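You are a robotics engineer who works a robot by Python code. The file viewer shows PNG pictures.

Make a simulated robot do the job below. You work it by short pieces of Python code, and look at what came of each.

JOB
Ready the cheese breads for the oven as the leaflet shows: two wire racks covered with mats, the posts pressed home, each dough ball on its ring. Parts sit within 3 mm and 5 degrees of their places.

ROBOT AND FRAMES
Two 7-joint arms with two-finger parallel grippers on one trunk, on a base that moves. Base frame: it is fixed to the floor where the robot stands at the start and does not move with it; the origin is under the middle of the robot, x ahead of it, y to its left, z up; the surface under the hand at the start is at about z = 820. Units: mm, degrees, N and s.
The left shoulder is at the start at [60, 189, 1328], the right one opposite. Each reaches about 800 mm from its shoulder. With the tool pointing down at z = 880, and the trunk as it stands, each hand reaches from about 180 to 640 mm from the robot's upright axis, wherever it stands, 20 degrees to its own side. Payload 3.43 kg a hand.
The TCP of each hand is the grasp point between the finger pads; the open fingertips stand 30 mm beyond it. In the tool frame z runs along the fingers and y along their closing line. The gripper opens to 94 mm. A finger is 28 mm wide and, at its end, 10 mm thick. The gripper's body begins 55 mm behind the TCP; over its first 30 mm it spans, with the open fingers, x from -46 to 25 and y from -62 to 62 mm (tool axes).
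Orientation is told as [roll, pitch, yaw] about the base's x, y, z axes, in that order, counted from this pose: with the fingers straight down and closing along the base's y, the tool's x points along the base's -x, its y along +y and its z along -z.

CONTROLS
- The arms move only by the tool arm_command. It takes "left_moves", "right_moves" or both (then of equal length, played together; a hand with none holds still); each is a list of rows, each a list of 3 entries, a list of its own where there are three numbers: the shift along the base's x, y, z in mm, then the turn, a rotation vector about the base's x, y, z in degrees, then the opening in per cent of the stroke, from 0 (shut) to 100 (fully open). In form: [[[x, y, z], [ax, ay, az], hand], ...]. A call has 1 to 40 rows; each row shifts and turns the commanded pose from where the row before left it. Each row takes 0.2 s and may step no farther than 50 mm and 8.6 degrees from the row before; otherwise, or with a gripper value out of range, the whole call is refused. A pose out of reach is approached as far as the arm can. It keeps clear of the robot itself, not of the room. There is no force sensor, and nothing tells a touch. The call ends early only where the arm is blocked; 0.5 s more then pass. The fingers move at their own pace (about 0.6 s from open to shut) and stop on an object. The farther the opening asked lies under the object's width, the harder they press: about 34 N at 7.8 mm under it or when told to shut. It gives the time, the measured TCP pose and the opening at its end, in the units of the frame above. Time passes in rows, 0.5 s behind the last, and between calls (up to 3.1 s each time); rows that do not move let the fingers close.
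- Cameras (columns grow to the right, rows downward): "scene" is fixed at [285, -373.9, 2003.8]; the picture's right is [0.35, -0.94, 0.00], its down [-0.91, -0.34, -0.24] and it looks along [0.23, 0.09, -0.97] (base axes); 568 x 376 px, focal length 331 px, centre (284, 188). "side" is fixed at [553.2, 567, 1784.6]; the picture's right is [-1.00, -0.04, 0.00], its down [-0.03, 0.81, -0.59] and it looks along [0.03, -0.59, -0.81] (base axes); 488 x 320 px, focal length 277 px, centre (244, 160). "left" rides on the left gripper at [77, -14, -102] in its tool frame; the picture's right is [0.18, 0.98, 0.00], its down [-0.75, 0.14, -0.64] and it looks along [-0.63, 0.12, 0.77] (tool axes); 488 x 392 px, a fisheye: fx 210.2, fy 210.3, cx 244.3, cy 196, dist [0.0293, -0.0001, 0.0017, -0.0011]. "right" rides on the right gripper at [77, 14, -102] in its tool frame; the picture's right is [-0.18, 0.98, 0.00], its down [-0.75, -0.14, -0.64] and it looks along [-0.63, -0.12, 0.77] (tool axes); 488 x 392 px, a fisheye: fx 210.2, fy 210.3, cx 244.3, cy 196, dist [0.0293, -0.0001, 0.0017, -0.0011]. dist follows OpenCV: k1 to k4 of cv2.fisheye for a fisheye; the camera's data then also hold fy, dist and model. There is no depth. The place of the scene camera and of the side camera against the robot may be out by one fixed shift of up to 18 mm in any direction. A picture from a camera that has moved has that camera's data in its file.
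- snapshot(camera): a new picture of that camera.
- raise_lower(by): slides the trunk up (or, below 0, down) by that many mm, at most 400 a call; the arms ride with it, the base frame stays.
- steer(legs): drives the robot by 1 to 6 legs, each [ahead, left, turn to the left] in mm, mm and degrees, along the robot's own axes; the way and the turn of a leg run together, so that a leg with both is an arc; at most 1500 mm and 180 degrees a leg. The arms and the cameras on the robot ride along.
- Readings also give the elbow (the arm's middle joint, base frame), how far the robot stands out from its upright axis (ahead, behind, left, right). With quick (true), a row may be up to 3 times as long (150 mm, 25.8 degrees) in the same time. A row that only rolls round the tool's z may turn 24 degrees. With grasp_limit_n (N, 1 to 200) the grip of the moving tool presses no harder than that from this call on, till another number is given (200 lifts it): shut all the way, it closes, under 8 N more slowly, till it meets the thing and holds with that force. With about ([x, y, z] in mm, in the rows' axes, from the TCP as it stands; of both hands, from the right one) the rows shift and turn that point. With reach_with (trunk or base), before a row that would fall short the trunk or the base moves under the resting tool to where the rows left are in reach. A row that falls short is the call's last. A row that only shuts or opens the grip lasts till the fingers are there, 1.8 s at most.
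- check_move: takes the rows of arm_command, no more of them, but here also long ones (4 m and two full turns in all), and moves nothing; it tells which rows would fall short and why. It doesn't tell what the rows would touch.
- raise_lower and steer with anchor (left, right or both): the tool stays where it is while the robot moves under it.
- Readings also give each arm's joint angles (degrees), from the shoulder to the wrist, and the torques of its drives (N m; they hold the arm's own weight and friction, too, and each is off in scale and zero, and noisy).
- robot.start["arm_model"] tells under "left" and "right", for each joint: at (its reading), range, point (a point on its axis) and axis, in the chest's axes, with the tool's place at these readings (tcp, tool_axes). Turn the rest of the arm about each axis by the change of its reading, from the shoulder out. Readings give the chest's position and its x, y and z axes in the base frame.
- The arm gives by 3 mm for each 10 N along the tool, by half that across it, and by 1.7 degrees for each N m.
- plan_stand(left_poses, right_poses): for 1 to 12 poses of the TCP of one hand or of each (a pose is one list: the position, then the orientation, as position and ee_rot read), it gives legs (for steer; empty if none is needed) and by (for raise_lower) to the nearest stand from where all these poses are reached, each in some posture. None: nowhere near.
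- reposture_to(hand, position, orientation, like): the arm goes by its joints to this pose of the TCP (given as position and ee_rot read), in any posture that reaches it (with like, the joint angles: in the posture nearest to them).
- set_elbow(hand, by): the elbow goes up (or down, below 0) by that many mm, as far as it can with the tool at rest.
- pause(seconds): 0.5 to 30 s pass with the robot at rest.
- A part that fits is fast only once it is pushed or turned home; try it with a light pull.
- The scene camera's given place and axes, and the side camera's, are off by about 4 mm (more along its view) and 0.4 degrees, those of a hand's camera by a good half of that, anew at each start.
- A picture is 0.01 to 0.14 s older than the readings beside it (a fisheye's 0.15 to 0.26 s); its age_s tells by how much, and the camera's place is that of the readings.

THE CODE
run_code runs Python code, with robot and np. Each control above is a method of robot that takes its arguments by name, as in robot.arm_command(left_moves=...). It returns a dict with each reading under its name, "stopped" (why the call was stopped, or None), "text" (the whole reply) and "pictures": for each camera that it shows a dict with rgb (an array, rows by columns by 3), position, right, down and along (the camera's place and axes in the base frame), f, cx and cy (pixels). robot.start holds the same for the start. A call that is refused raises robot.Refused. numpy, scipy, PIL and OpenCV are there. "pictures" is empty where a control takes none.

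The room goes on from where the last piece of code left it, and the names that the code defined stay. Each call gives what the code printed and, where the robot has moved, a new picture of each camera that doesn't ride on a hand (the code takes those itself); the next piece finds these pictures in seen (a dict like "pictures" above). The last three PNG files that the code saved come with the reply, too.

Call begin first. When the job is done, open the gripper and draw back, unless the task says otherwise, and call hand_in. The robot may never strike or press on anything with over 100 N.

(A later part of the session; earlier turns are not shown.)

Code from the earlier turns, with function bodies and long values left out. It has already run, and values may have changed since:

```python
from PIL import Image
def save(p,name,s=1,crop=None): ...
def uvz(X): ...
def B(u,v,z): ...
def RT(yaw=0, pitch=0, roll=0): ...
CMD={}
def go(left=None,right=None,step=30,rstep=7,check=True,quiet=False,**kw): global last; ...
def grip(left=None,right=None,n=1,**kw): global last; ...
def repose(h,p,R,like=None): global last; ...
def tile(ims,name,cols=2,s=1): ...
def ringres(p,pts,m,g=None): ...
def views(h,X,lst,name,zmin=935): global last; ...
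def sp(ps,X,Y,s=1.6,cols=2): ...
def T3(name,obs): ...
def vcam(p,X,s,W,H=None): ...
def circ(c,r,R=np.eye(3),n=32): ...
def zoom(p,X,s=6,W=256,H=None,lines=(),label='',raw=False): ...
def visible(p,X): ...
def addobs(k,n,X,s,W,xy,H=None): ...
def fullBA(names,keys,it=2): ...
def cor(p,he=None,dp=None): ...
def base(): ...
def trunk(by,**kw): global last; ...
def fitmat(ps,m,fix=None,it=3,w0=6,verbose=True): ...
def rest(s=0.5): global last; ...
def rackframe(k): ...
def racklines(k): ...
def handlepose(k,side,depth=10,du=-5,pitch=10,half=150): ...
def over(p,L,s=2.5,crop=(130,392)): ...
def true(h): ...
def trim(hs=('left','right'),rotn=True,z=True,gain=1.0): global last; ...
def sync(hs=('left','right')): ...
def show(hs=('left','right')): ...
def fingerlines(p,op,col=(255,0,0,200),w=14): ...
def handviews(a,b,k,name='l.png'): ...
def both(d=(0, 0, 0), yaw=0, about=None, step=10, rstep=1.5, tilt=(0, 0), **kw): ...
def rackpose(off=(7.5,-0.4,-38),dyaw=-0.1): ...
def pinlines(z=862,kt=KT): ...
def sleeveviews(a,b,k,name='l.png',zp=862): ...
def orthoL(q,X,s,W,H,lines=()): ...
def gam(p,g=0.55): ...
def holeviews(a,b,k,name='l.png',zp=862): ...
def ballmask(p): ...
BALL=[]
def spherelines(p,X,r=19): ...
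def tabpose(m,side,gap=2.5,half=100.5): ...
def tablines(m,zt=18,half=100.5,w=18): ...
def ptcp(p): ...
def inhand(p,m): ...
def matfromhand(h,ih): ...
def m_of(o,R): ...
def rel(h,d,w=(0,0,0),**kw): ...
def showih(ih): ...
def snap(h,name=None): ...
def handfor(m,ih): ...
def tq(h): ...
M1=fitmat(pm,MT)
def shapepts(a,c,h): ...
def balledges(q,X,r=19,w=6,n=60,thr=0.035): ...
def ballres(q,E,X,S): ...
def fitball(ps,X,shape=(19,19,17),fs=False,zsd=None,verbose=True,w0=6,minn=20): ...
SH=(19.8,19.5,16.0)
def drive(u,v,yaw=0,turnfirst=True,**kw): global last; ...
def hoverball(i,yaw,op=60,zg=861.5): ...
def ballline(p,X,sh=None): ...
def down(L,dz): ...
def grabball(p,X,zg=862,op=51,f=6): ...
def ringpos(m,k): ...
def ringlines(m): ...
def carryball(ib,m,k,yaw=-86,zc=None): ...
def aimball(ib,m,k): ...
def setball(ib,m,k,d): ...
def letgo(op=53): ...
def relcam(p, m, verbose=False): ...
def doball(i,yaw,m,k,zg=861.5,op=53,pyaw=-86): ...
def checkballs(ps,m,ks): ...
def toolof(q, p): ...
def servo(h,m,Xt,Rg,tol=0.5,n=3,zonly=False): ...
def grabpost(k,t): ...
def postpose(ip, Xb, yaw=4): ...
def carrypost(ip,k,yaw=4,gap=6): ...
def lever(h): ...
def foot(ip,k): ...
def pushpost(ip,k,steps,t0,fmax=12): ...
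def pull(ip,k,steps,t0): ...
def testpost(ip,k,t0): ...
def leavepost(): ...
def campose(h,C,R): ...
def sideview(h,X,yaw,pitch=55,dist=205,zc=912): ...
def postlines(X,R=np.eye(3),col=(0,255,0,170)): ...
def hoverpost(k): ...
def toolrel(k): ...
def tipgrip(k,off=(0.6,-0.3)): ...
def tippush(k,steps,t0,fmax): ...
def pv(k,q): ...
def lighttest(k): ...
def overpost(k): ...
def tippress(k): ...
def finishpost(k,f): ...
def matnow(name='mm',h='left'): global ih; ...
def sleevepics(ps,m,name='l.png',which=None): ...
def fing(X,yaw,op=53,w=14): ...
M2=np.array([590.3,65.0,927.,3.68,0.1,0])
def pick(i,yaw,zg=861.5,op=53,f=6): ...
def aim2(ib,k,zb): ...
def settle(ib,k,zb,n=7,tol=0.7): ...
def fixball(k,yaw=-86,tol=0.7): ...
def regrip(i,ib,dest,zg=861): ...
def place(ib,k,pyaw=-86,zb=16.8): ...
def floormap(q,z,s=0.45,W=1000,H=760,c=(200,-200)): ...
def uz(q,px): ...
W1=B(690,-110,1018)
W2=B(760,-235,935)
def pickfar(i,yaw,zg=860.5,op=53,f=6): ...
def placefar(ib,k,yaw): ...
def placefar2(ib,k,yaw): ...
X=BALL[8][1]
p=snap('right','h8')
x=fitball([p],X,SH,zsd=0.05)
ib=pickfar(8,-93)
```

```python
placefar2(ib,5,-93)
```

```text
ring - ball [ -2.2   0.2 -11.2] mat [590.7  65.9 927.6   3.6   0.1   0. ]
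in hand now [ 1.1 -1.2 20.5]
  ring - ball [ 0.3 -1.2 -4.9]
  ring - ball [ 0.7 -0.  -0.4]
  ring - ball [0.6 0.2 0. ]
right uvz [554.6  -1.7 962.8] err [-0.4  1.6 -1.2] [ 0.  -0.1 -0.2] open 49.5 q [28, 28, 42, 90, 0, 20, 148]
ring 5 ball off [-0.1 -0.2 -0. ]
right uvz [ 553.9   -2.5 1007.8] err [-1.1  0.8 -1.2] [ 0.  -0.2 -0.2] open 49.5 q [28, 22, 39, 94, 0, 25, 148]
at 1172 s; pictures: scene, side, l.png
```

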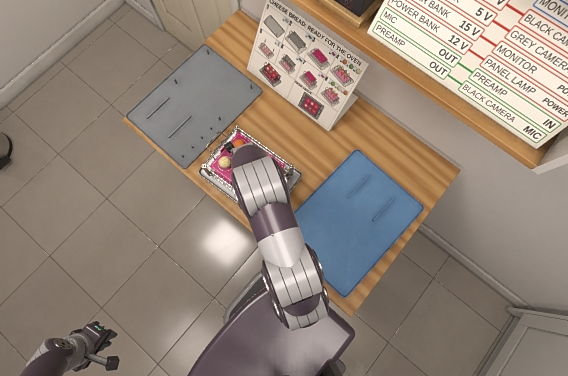

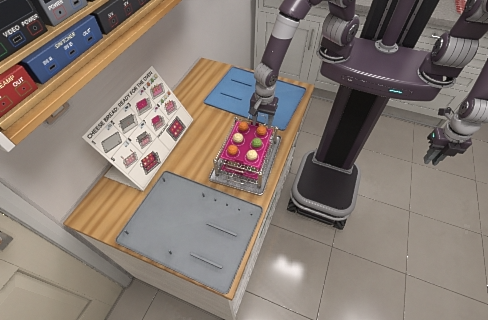

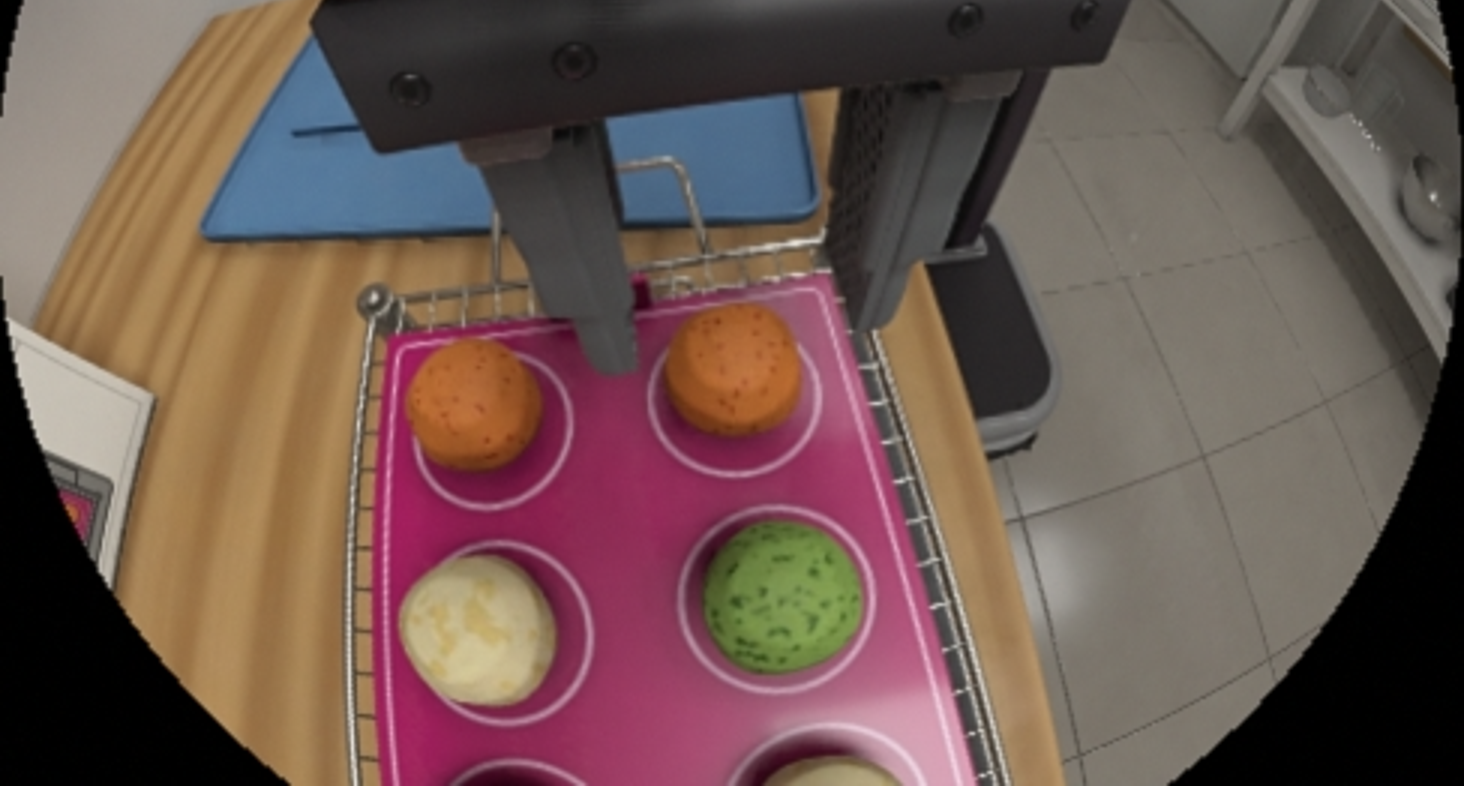

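```python
go(right=(CMD['right'][0]*[1,1,0]+[0,0,1025],None),quiet=True)
ps=[]
for i,(u,v,y) in enumerate(((590,-25,-80),(600,30,-45),(660,20,0),(660,100,0),(620,110,45),(590,130,94),(560,70,94))):
    try: go(right=(B(u,v,1025),RT(y,0)),quiet=True,rstep=8)
    except RuntimeError as e:
        if str(e)=='stopped': raise
        continue
    rest(); ps.append(snap('right','fin%d'%i))
m=fitmat(ps,M2,fix=[5,5,5,2,1,1])
qs,out=checkballs(ps,M2,range(6))
ims=[]
for k in range(6):
    X=ringpos(M2,k); j=int(np.argmin([np.linalg.norm((q['position']-X)[:2]) for q in qs]))
    ims.append(orthoL(qs[j],X,6,420,420,lines=[circ(X+[0,0,17.4],19.8),circ(X+[0,0,17.4],3)]))
tile(ims,'l.png',3)
k_=np.r_[M2[:2],924.4,M2[3]]; o,R=rackframe(k_); ims=[]
for nm,(a,b) in dict(FL=(1,1),FR=(1,-1),NL=(-1,1),NR=(-1,-1)).items():
    X=o+R@[90*a,120*b,0]; order=np.argsort([np.linalg.norm((q['position']-X)[:2]) for q in qs])
    for j in order[:2]:
        ims.append(orthoL(qs[j],X,12,380,380,lines=[circ(X,8),np.array([X+B(-1,0,0),X+B(1,0,0)]),np.array([X+B(0,-1,0),X+B(0,1,0)])]))
tile(ims,'r.png',4); show(['right'])
```

```text
mat [591.67  65.14 926.57   3.66   0.27  -0.27] n [123, 184, 153, 177, 184, 144, 171] rms 0.51
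ring 0 ball off [ 0.1 -0.6 -0.8]
ring 1 ball off [-0.5  0.5 -0.3]
ring 2 ball off [-0.5 -0.8 -0.9]
ring 3 ball off [ 0.6 -0.2 -0.6]
ring 4 ball off [-0.   0.9 -1.1]
ring 5 ball off [-0.1 -0.9 -1.4]
right uvz [ 560.2   71.7 1025.7] err [0.2 1.7 0.7] [-0.2 -0.  -0.2] open 49.5 q [24, 32, 31, 80, 0, 37, -29]
at 1186 s; pictures: scene, side, l.png, r.png
```

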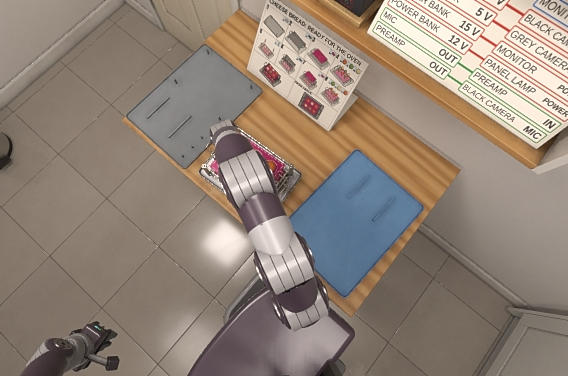

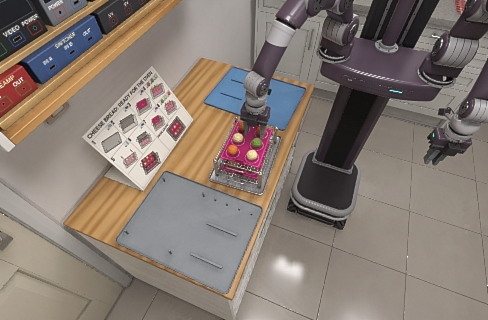

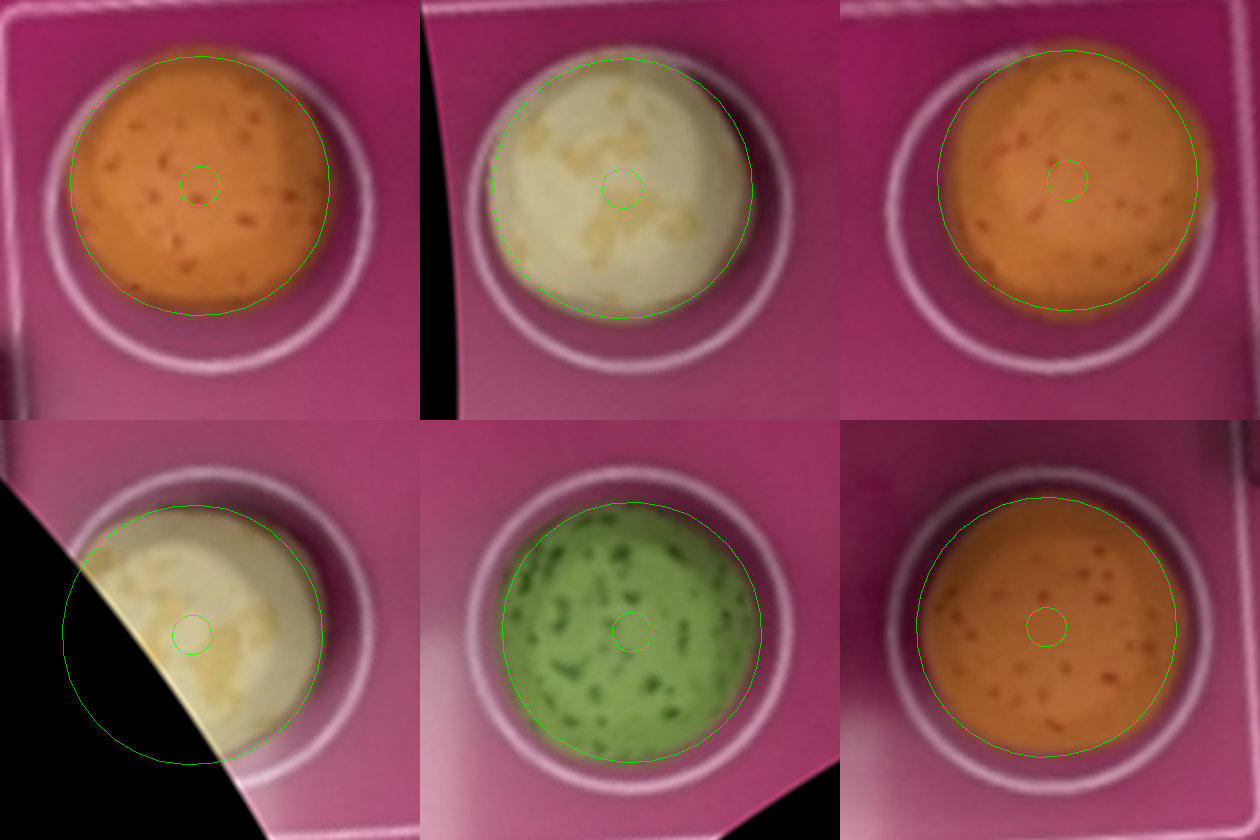

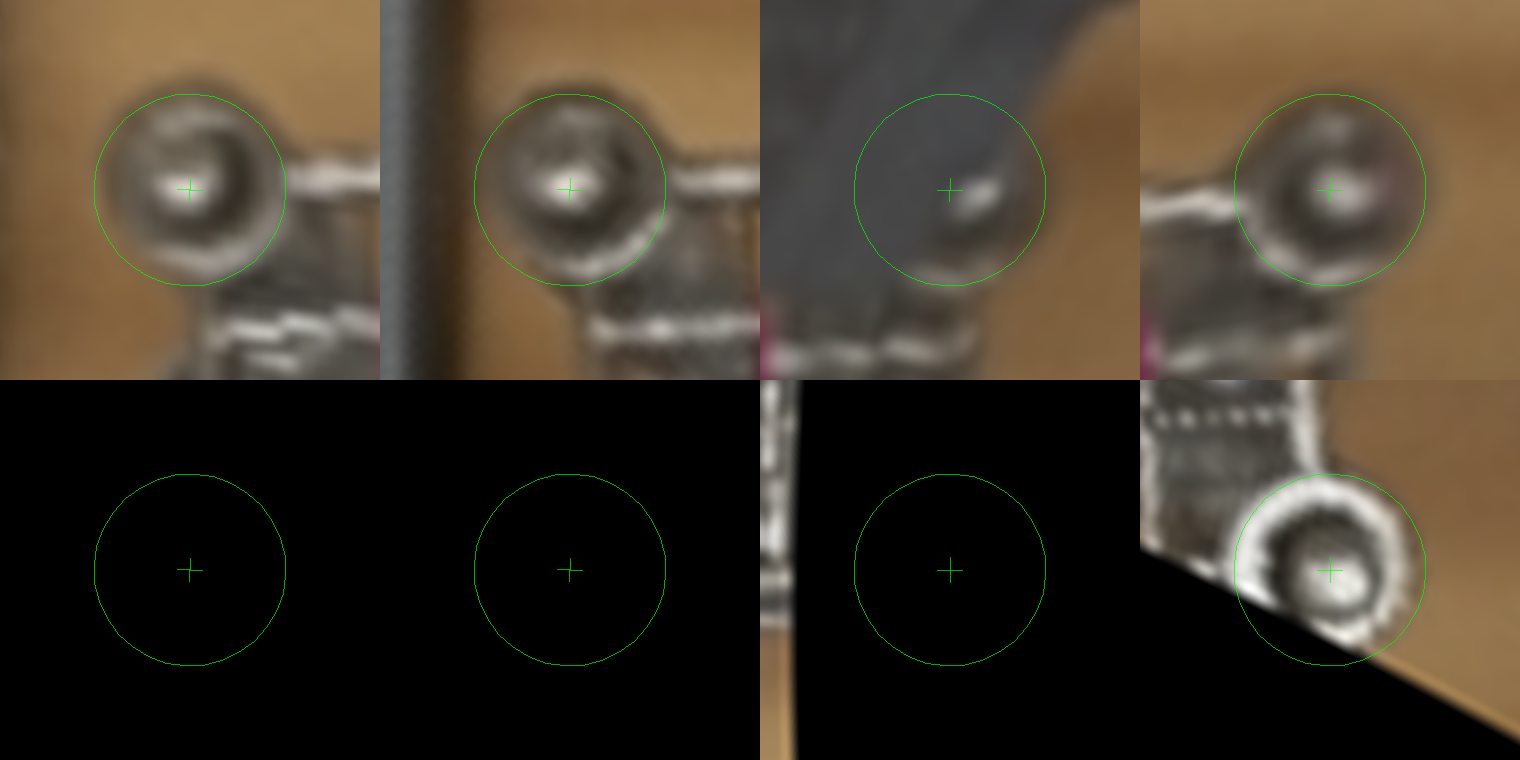

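```python
go(right=(B(500,50,1050),RT(85,0)))
drive(60,-380,base()[2])
drive(base()[0],base()[1],0)
drive(0,60,base()[2])
grip(left=100,right=100,grasp_limit_n=30)
```

```text
right uvz [ 500.4   50.8 1050.9] err [0.4 0.8 0.9] [-0.1 -0.2  0.2] open 49.5 q [17, 21, 34, 91, 0, 34, -13]
base [  65.9 -374.7   89.2] stands [483.0, 264.0, 280.0, 355.0] chest z 1252.3
left uvz [-159.8   -5.1 1059.7] err [0. 0. 0.] [0. 0. 0.] open 14.3 q [7, 9, 37, 108, 0, 26, 3]
right uvz [ 371.9   49.3 1049.7] err [0. 0. 0.] [0. 0. 0.] open 49.5 q [18, 21, 34, 91, 0, 34, -14]
base [  61.9 -378.5    0.3] stands [483.0, 258.0, 280.0, 355.0] chest z 1252.5
left uvz [ 433.1 -148.2 1061.9] err [0. 0. 0.] [0. 0. 0.] open 14.3 q [7, 9, 37, 108, 0, 26, 3]
right uvz [ 493.8 -680.1 1050.1] err [0. 0. 0.] [0. 0. 0.] open 49.5 q [18, 21, 34, 91, 0, 34, -14]
base [ 3.1 73.   0.2] stands [483.0, 252.0, 280.0, 355.0] chest z 1252.3
left uvz [ 372.7  303.5 1060.7] err [0. 0. 0.] [0. 0. 0.] open 14.3 q [7, 9, 37, 108, 0, 26, 3]
right uvz [ 433.9 -229.6 1050.2] err [0. 0. 0.] [0. 0. 0.] open 49.5 q [18, 21, 34, 91, 0, 34, -14]
left uvz [ 372.8  304.  1060.2] err [ 0.1  0.4 -0.5] [-0.   0.1 -0. ] open 94.1 q [7, 9, 37, 108, 0, 26, 3]
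right uvz [ 434.3 -229.2 1050.3] err [0.4 0.4 0.1] [ 0.1  0.1 -0. ] open 94.1 q [17, 21, 34, 90, 0, 34, -14]
at 1198 s; pictures: scene, side
```

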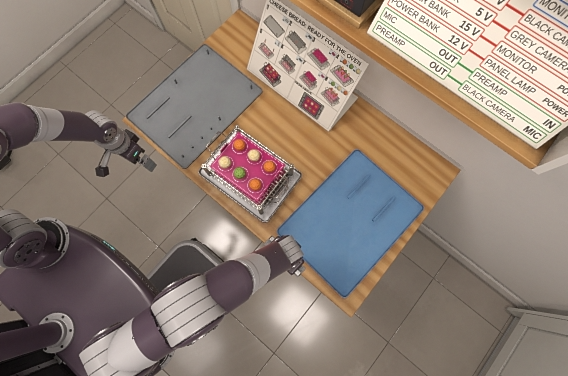

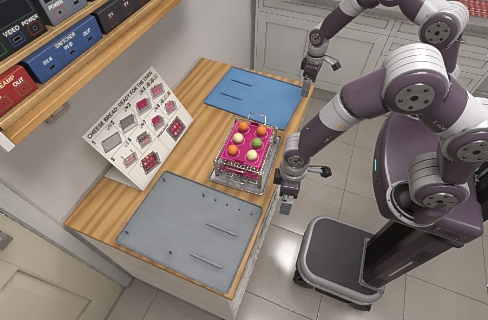

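```python
C0=B(590.5,65,0)
sv=[]
for h,yaw in (('left',-20),('right',19)):
    p0,R0_=CMD[h]
    t,R=sideview(h,C0,yaw,pitch=48,dist=335,zc=935)
    print(h,uvz(t).round())
    try:
        go(**{h:(t*[1,1,0]+[0,0,1040],RT(yaw,0))},quiet=True)
        go(**{h:(t,R)},step=15,rstep=5)
        rest(); sv.append(snap(h,'low_'+h))
    except RuntimeError as e:
        print('ERR',e)
        if str(e)=='stopped': raise
    go(**{h:(t*[1,1,0]+[0,0,1040],RT(yaw,0))},step=15,rstep=5); go(**{h:(p0,R0_)})
for p,n in zip(sv,('l.png','r.png')): save(zoom(p,B(560,65,885),4.5,1400,800),n)
```

```text
left [401. 149. 924.]
left uvz [400.7 148.4 923. ] err [-0.2 -1.  -0.9] [-0.2 -0.1  0.3] open 94.1 q [-18, 55, 40, 110, -2, -73, -1]
left uvz [ 400.7  148.3 1037.5] err [-0.2 -1.1 -2.5] [-0.3 -0.6  0.1] open 94.1 q [-19, 36, 9, 116, 0, 18, -2]
left uvz [ 369.2  303.  1058.9] err [-3.5 -0.5 -1.8] [ 0.1 -0.9 -0.1] open 94.1 q [7, 26, 12, 126, 0, 16, 2]
right [398. -16. 924.]
right uvz [396.  -19.5 970.4] err [-1.8 -3.6 46.9] [-6.  18.9  0.1] open 94.1 q [-14, -12, 95, 78, 164, 9, -168]
CHECK right hand would fall short: row 4 (row 4: the arm can't take that pose from this posture; short by 4.0 mm and 2.0 degrees; another posture of the arm reaches the last pose; with reach_with the robot looks for a place from which the rows are in reach)
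Traceback (most recent call last):
  File "code127", line 14, in <module>
    go(**{h:(t*[1,1,0]+[0,0,1040],RT(yaw,0))},step=15,rstep=5); go(**{h:(p0,R0_)})
    ~~^^^^^^^^^^^^^^^^^^^^^^^^^^^^^^^^^^^^^^^^^^^^^^^^^^^^^^^^
  File "code6", line 40, in go
    print('CHECK',c['text']); raise RuntimeError('out of reach')
                              ^^^^^^^^^^^^^^^^^^^^^^^^^^^^^^^^^^
RuntimeError: out of reach
at 1216 s; pictures: scene, side
```

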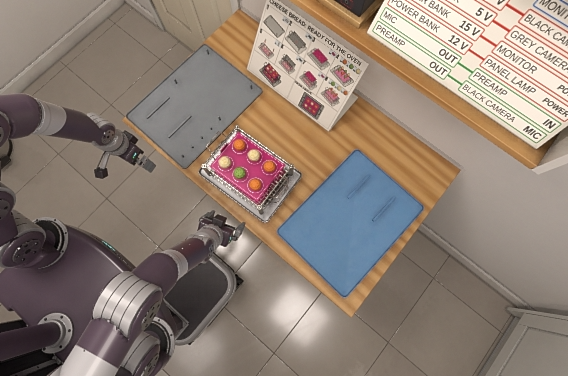

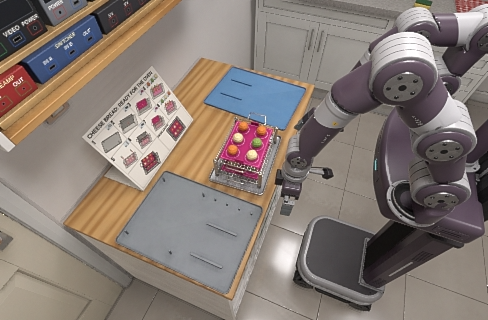

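```python
for p,n in zip(sv,('l.png','r.png')): save(zoom(p,B(560,65,885),4.5,1400,800),n)
sync()
drive(0,-260,base()[2])
t=CMD['right'][0]; tu=uvz(t)
repose('right',B(420,tu[1]-100,1045),RT(0,0),like=[10,22,35,92,0,33,-10])
```

```text
base [   1.3 -250.5    0.3] stands [437.0, 253.0, 293.0, 268.0] chest z 1256.0
left uvz [ 365.6  -22.  1057.9] err [0. 0. 0.] [0. 0. 0.] open 94.1 q [8, 26, 8, 128, 0, 18, 2]
right uvz [ 392.2 -343.4  970.9] err [0. 0. 0.] [0. 0. 0.] open 94.1 q [-14, -12, 95, 78, 164, 9, -168]
right uvz [ 418.2 -443.1 1043.4] err [-1.8  0.3 -1.6] [0.1 0.  0.3] open 94.1 q [1, 17, 40, 94, 0, 29, -1]
at 1222 s; pictures: scene, side, l.png, r.png
```

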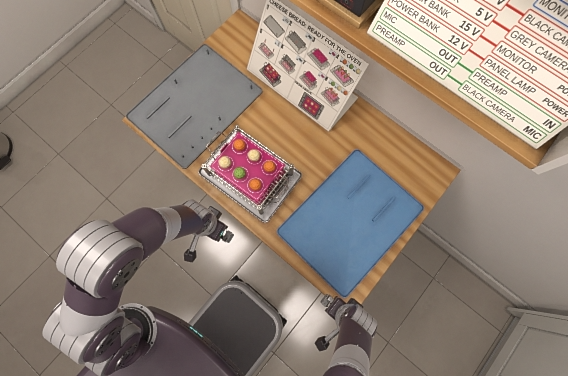

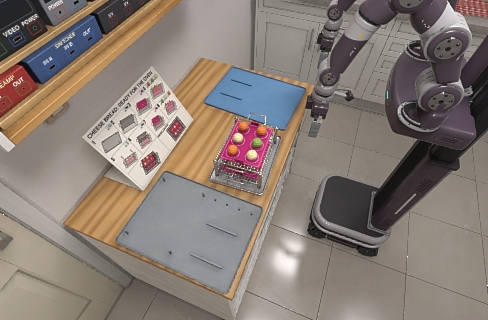

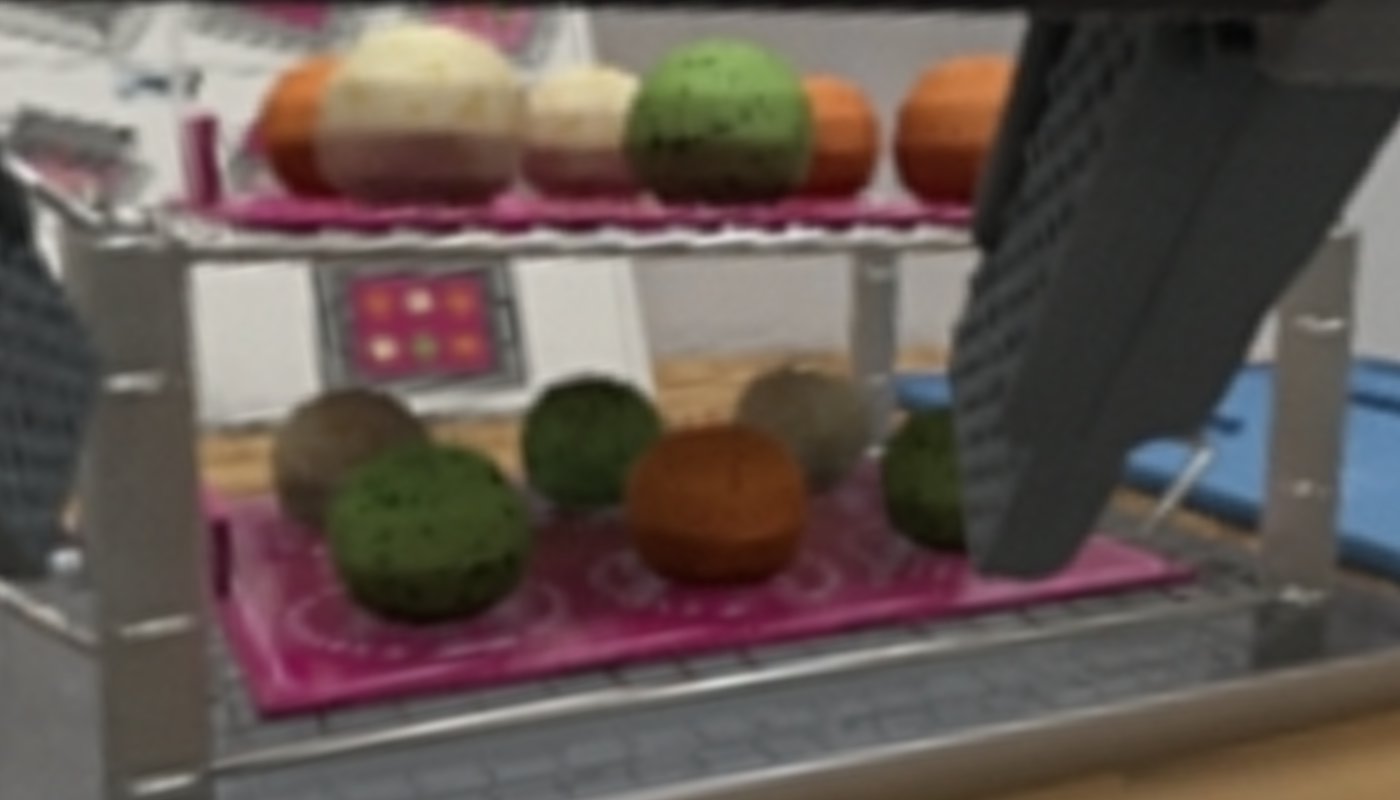

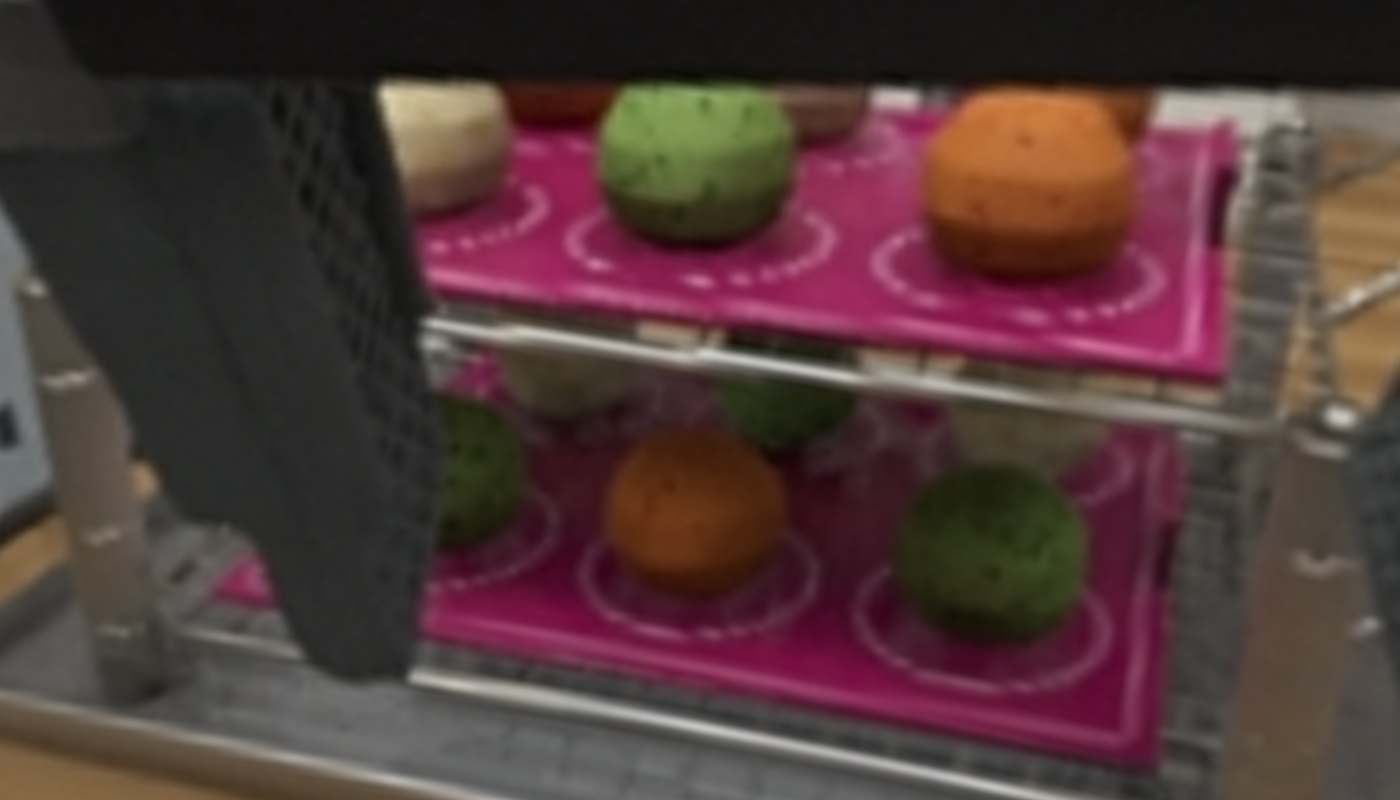

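```python
M1n=M1.copy(); M1n[:2]=M2[:2]; M1n[3]=M2[3]
ims=[]
for p in sv:
    L=[ballline(p,ringpos(M1n,k)+[0,0,16.6]) for k in range(6)]+[ballline(p,ringpos(M2,k)+[0,0,16.6]) for k in range(6)]
    ims.append(zoom(p,B(560,65,890),4.5,1200,700,lines=L+[tablines(M1n)[0]]))
tile(ims,'l.png',1)
a0=robot.start['pictures']['scene']['rgb']; a1=robot.snapshot(camera='scene')['pictures']['scene']['rgb']
b0=robot.start['pictures']['side']['rgb']; b1=robot.snapshot(camera='side')['pictures']['side']['rgb']
up=lambda a,s: np.array(Image.fromarray(a).resize((int(a.shape[1]*s),int(a.shape[0]*s)),Image.BICUBIC))
Image.fromarray(np.concatenate([up(a0,1.7),up(a1,1.7)],1)).save('sc.png')
Image.fromarray(np.concatenate([up(b0,2),up(b1,2)],1)).save('si.png'); show()
```

```text
left uvz [ 365.4  -22.4 1058.1] err [-0.2 -0.4  0.2] [0. 0. 0.] open 94.1 q [8, 23, 15, 124, 0, 17, 2]
right uvz [ 418.2 -443.1 1043.4] err [-1.8  0.3 -1.6] [0.1 0.  0.3] open 94.1 q [1, 17, 40, 94, 0, 29, -1]
at 1222 s; pictures: l.png, sc.png, si.png
```

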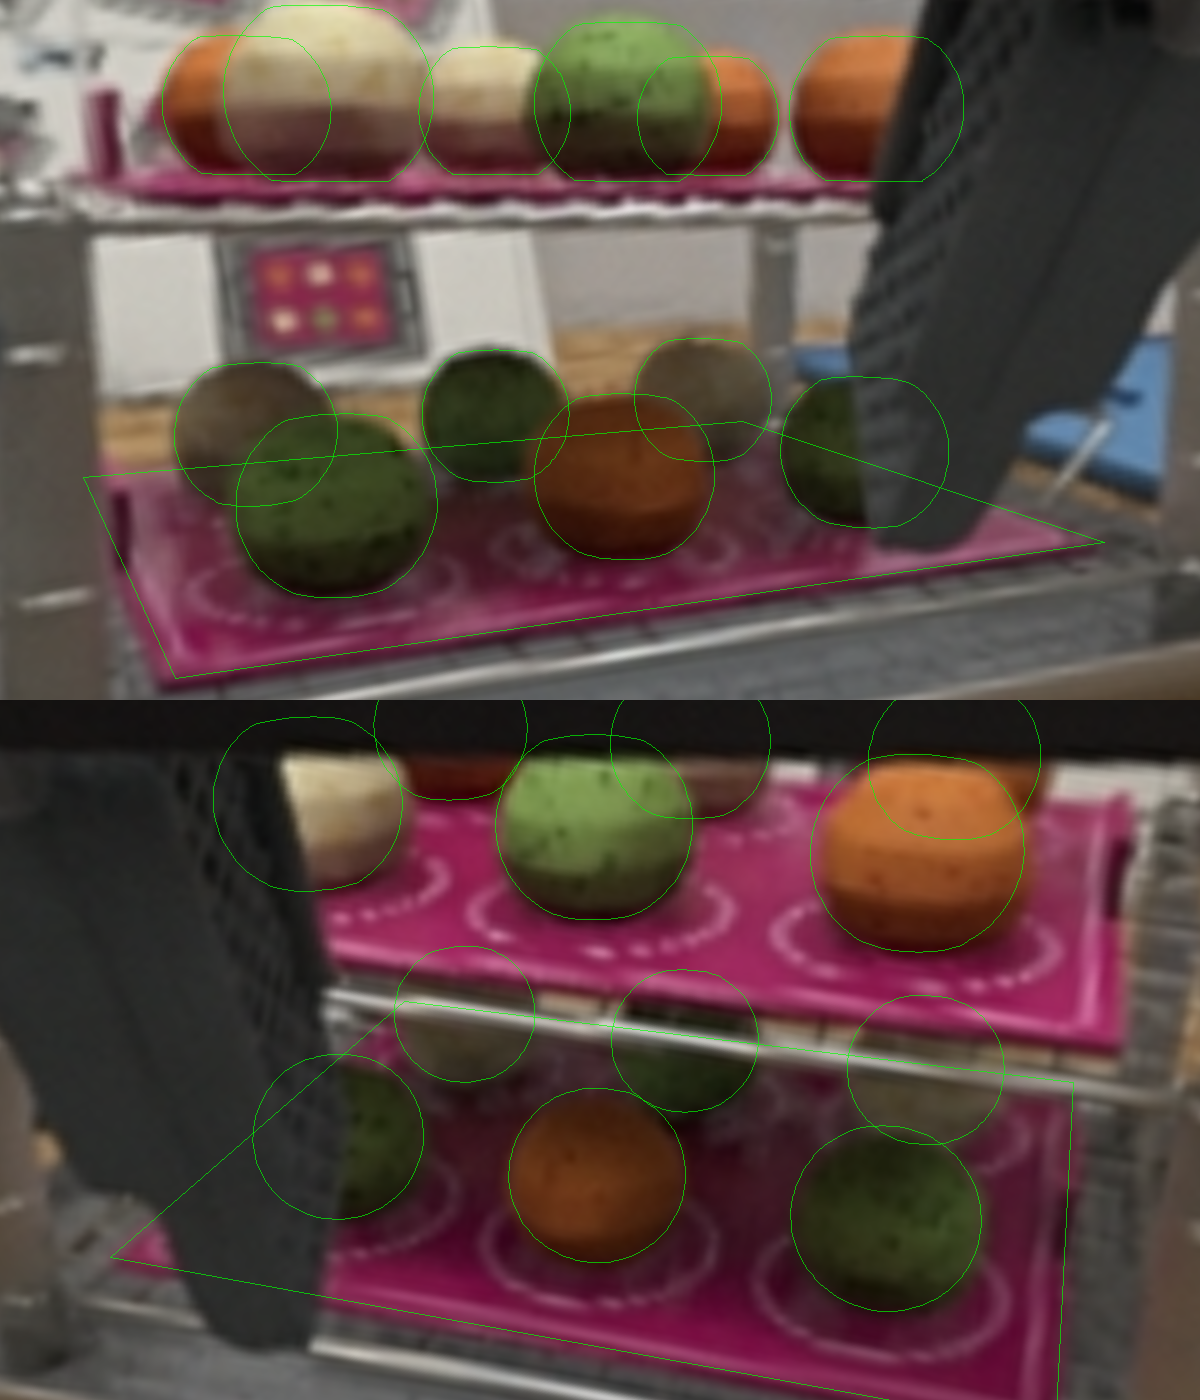

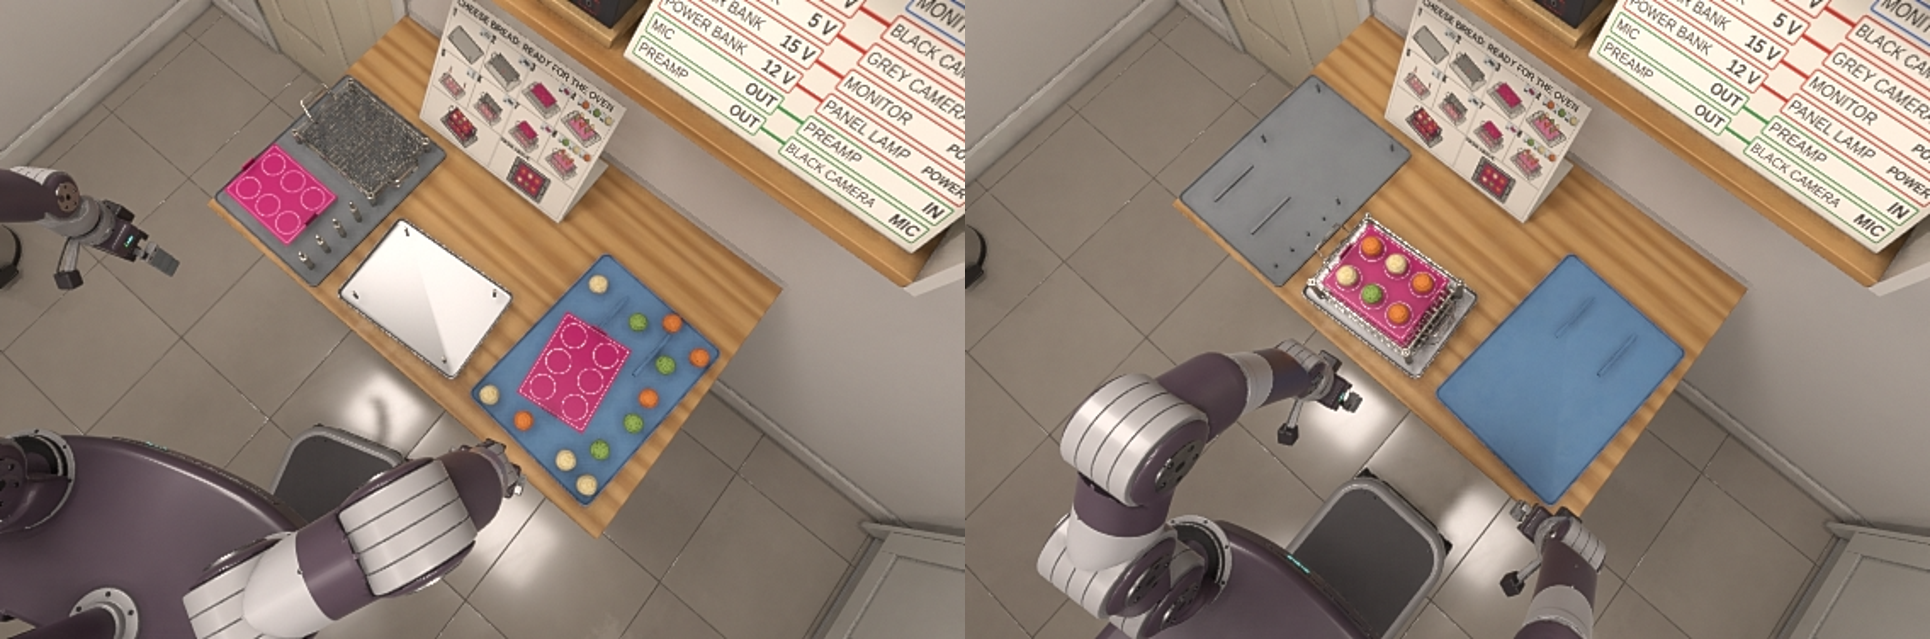

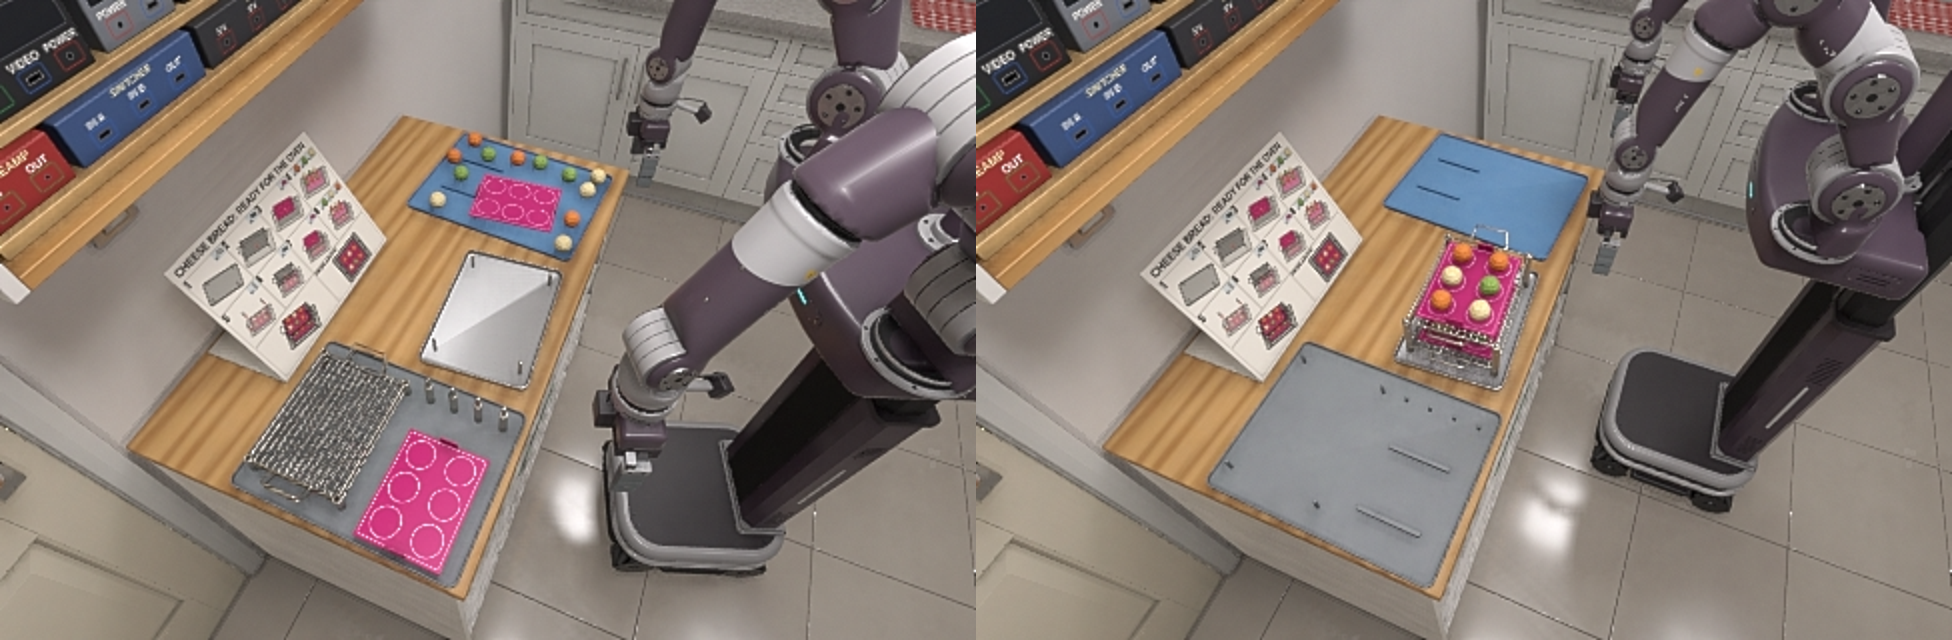

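```python
drive(-60,base()[1],base()[2]); rest(2)
```

```text
base [ -58.3 -252.3    0.1] stands [465.0, 260.0, 293.0, 255.0] chest z 1260.8
left uvz [ 304.6  -21.4 1059.5] err [0. 0. 0.] [0. 0. 0.] open 94.1 q [8, 23, 15, 124, 0, 17, 2]
right uvz [ 356.6 -442.6 1044.2] err [0. 0. 0.] [0. 0. 0.] open 94.1 q [1, 17, 40, 94, 0, 29, -1]
at 1226 s; pictures: scene, side
```

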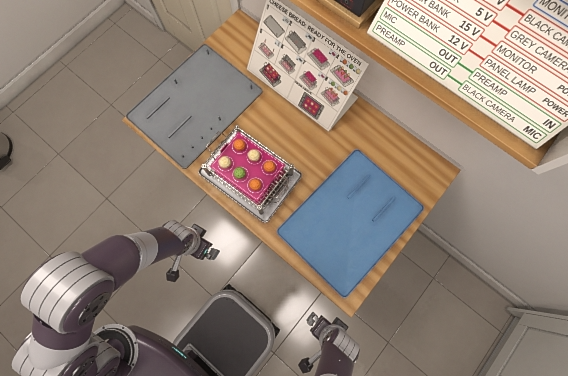

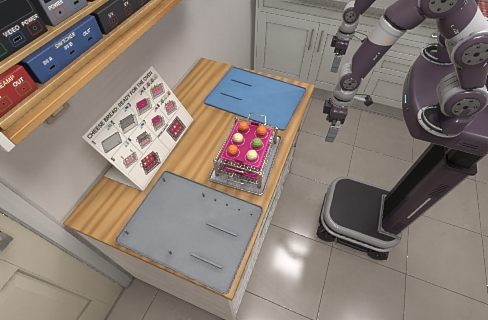

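Request:
hand_in()

```text
Handed in.
```

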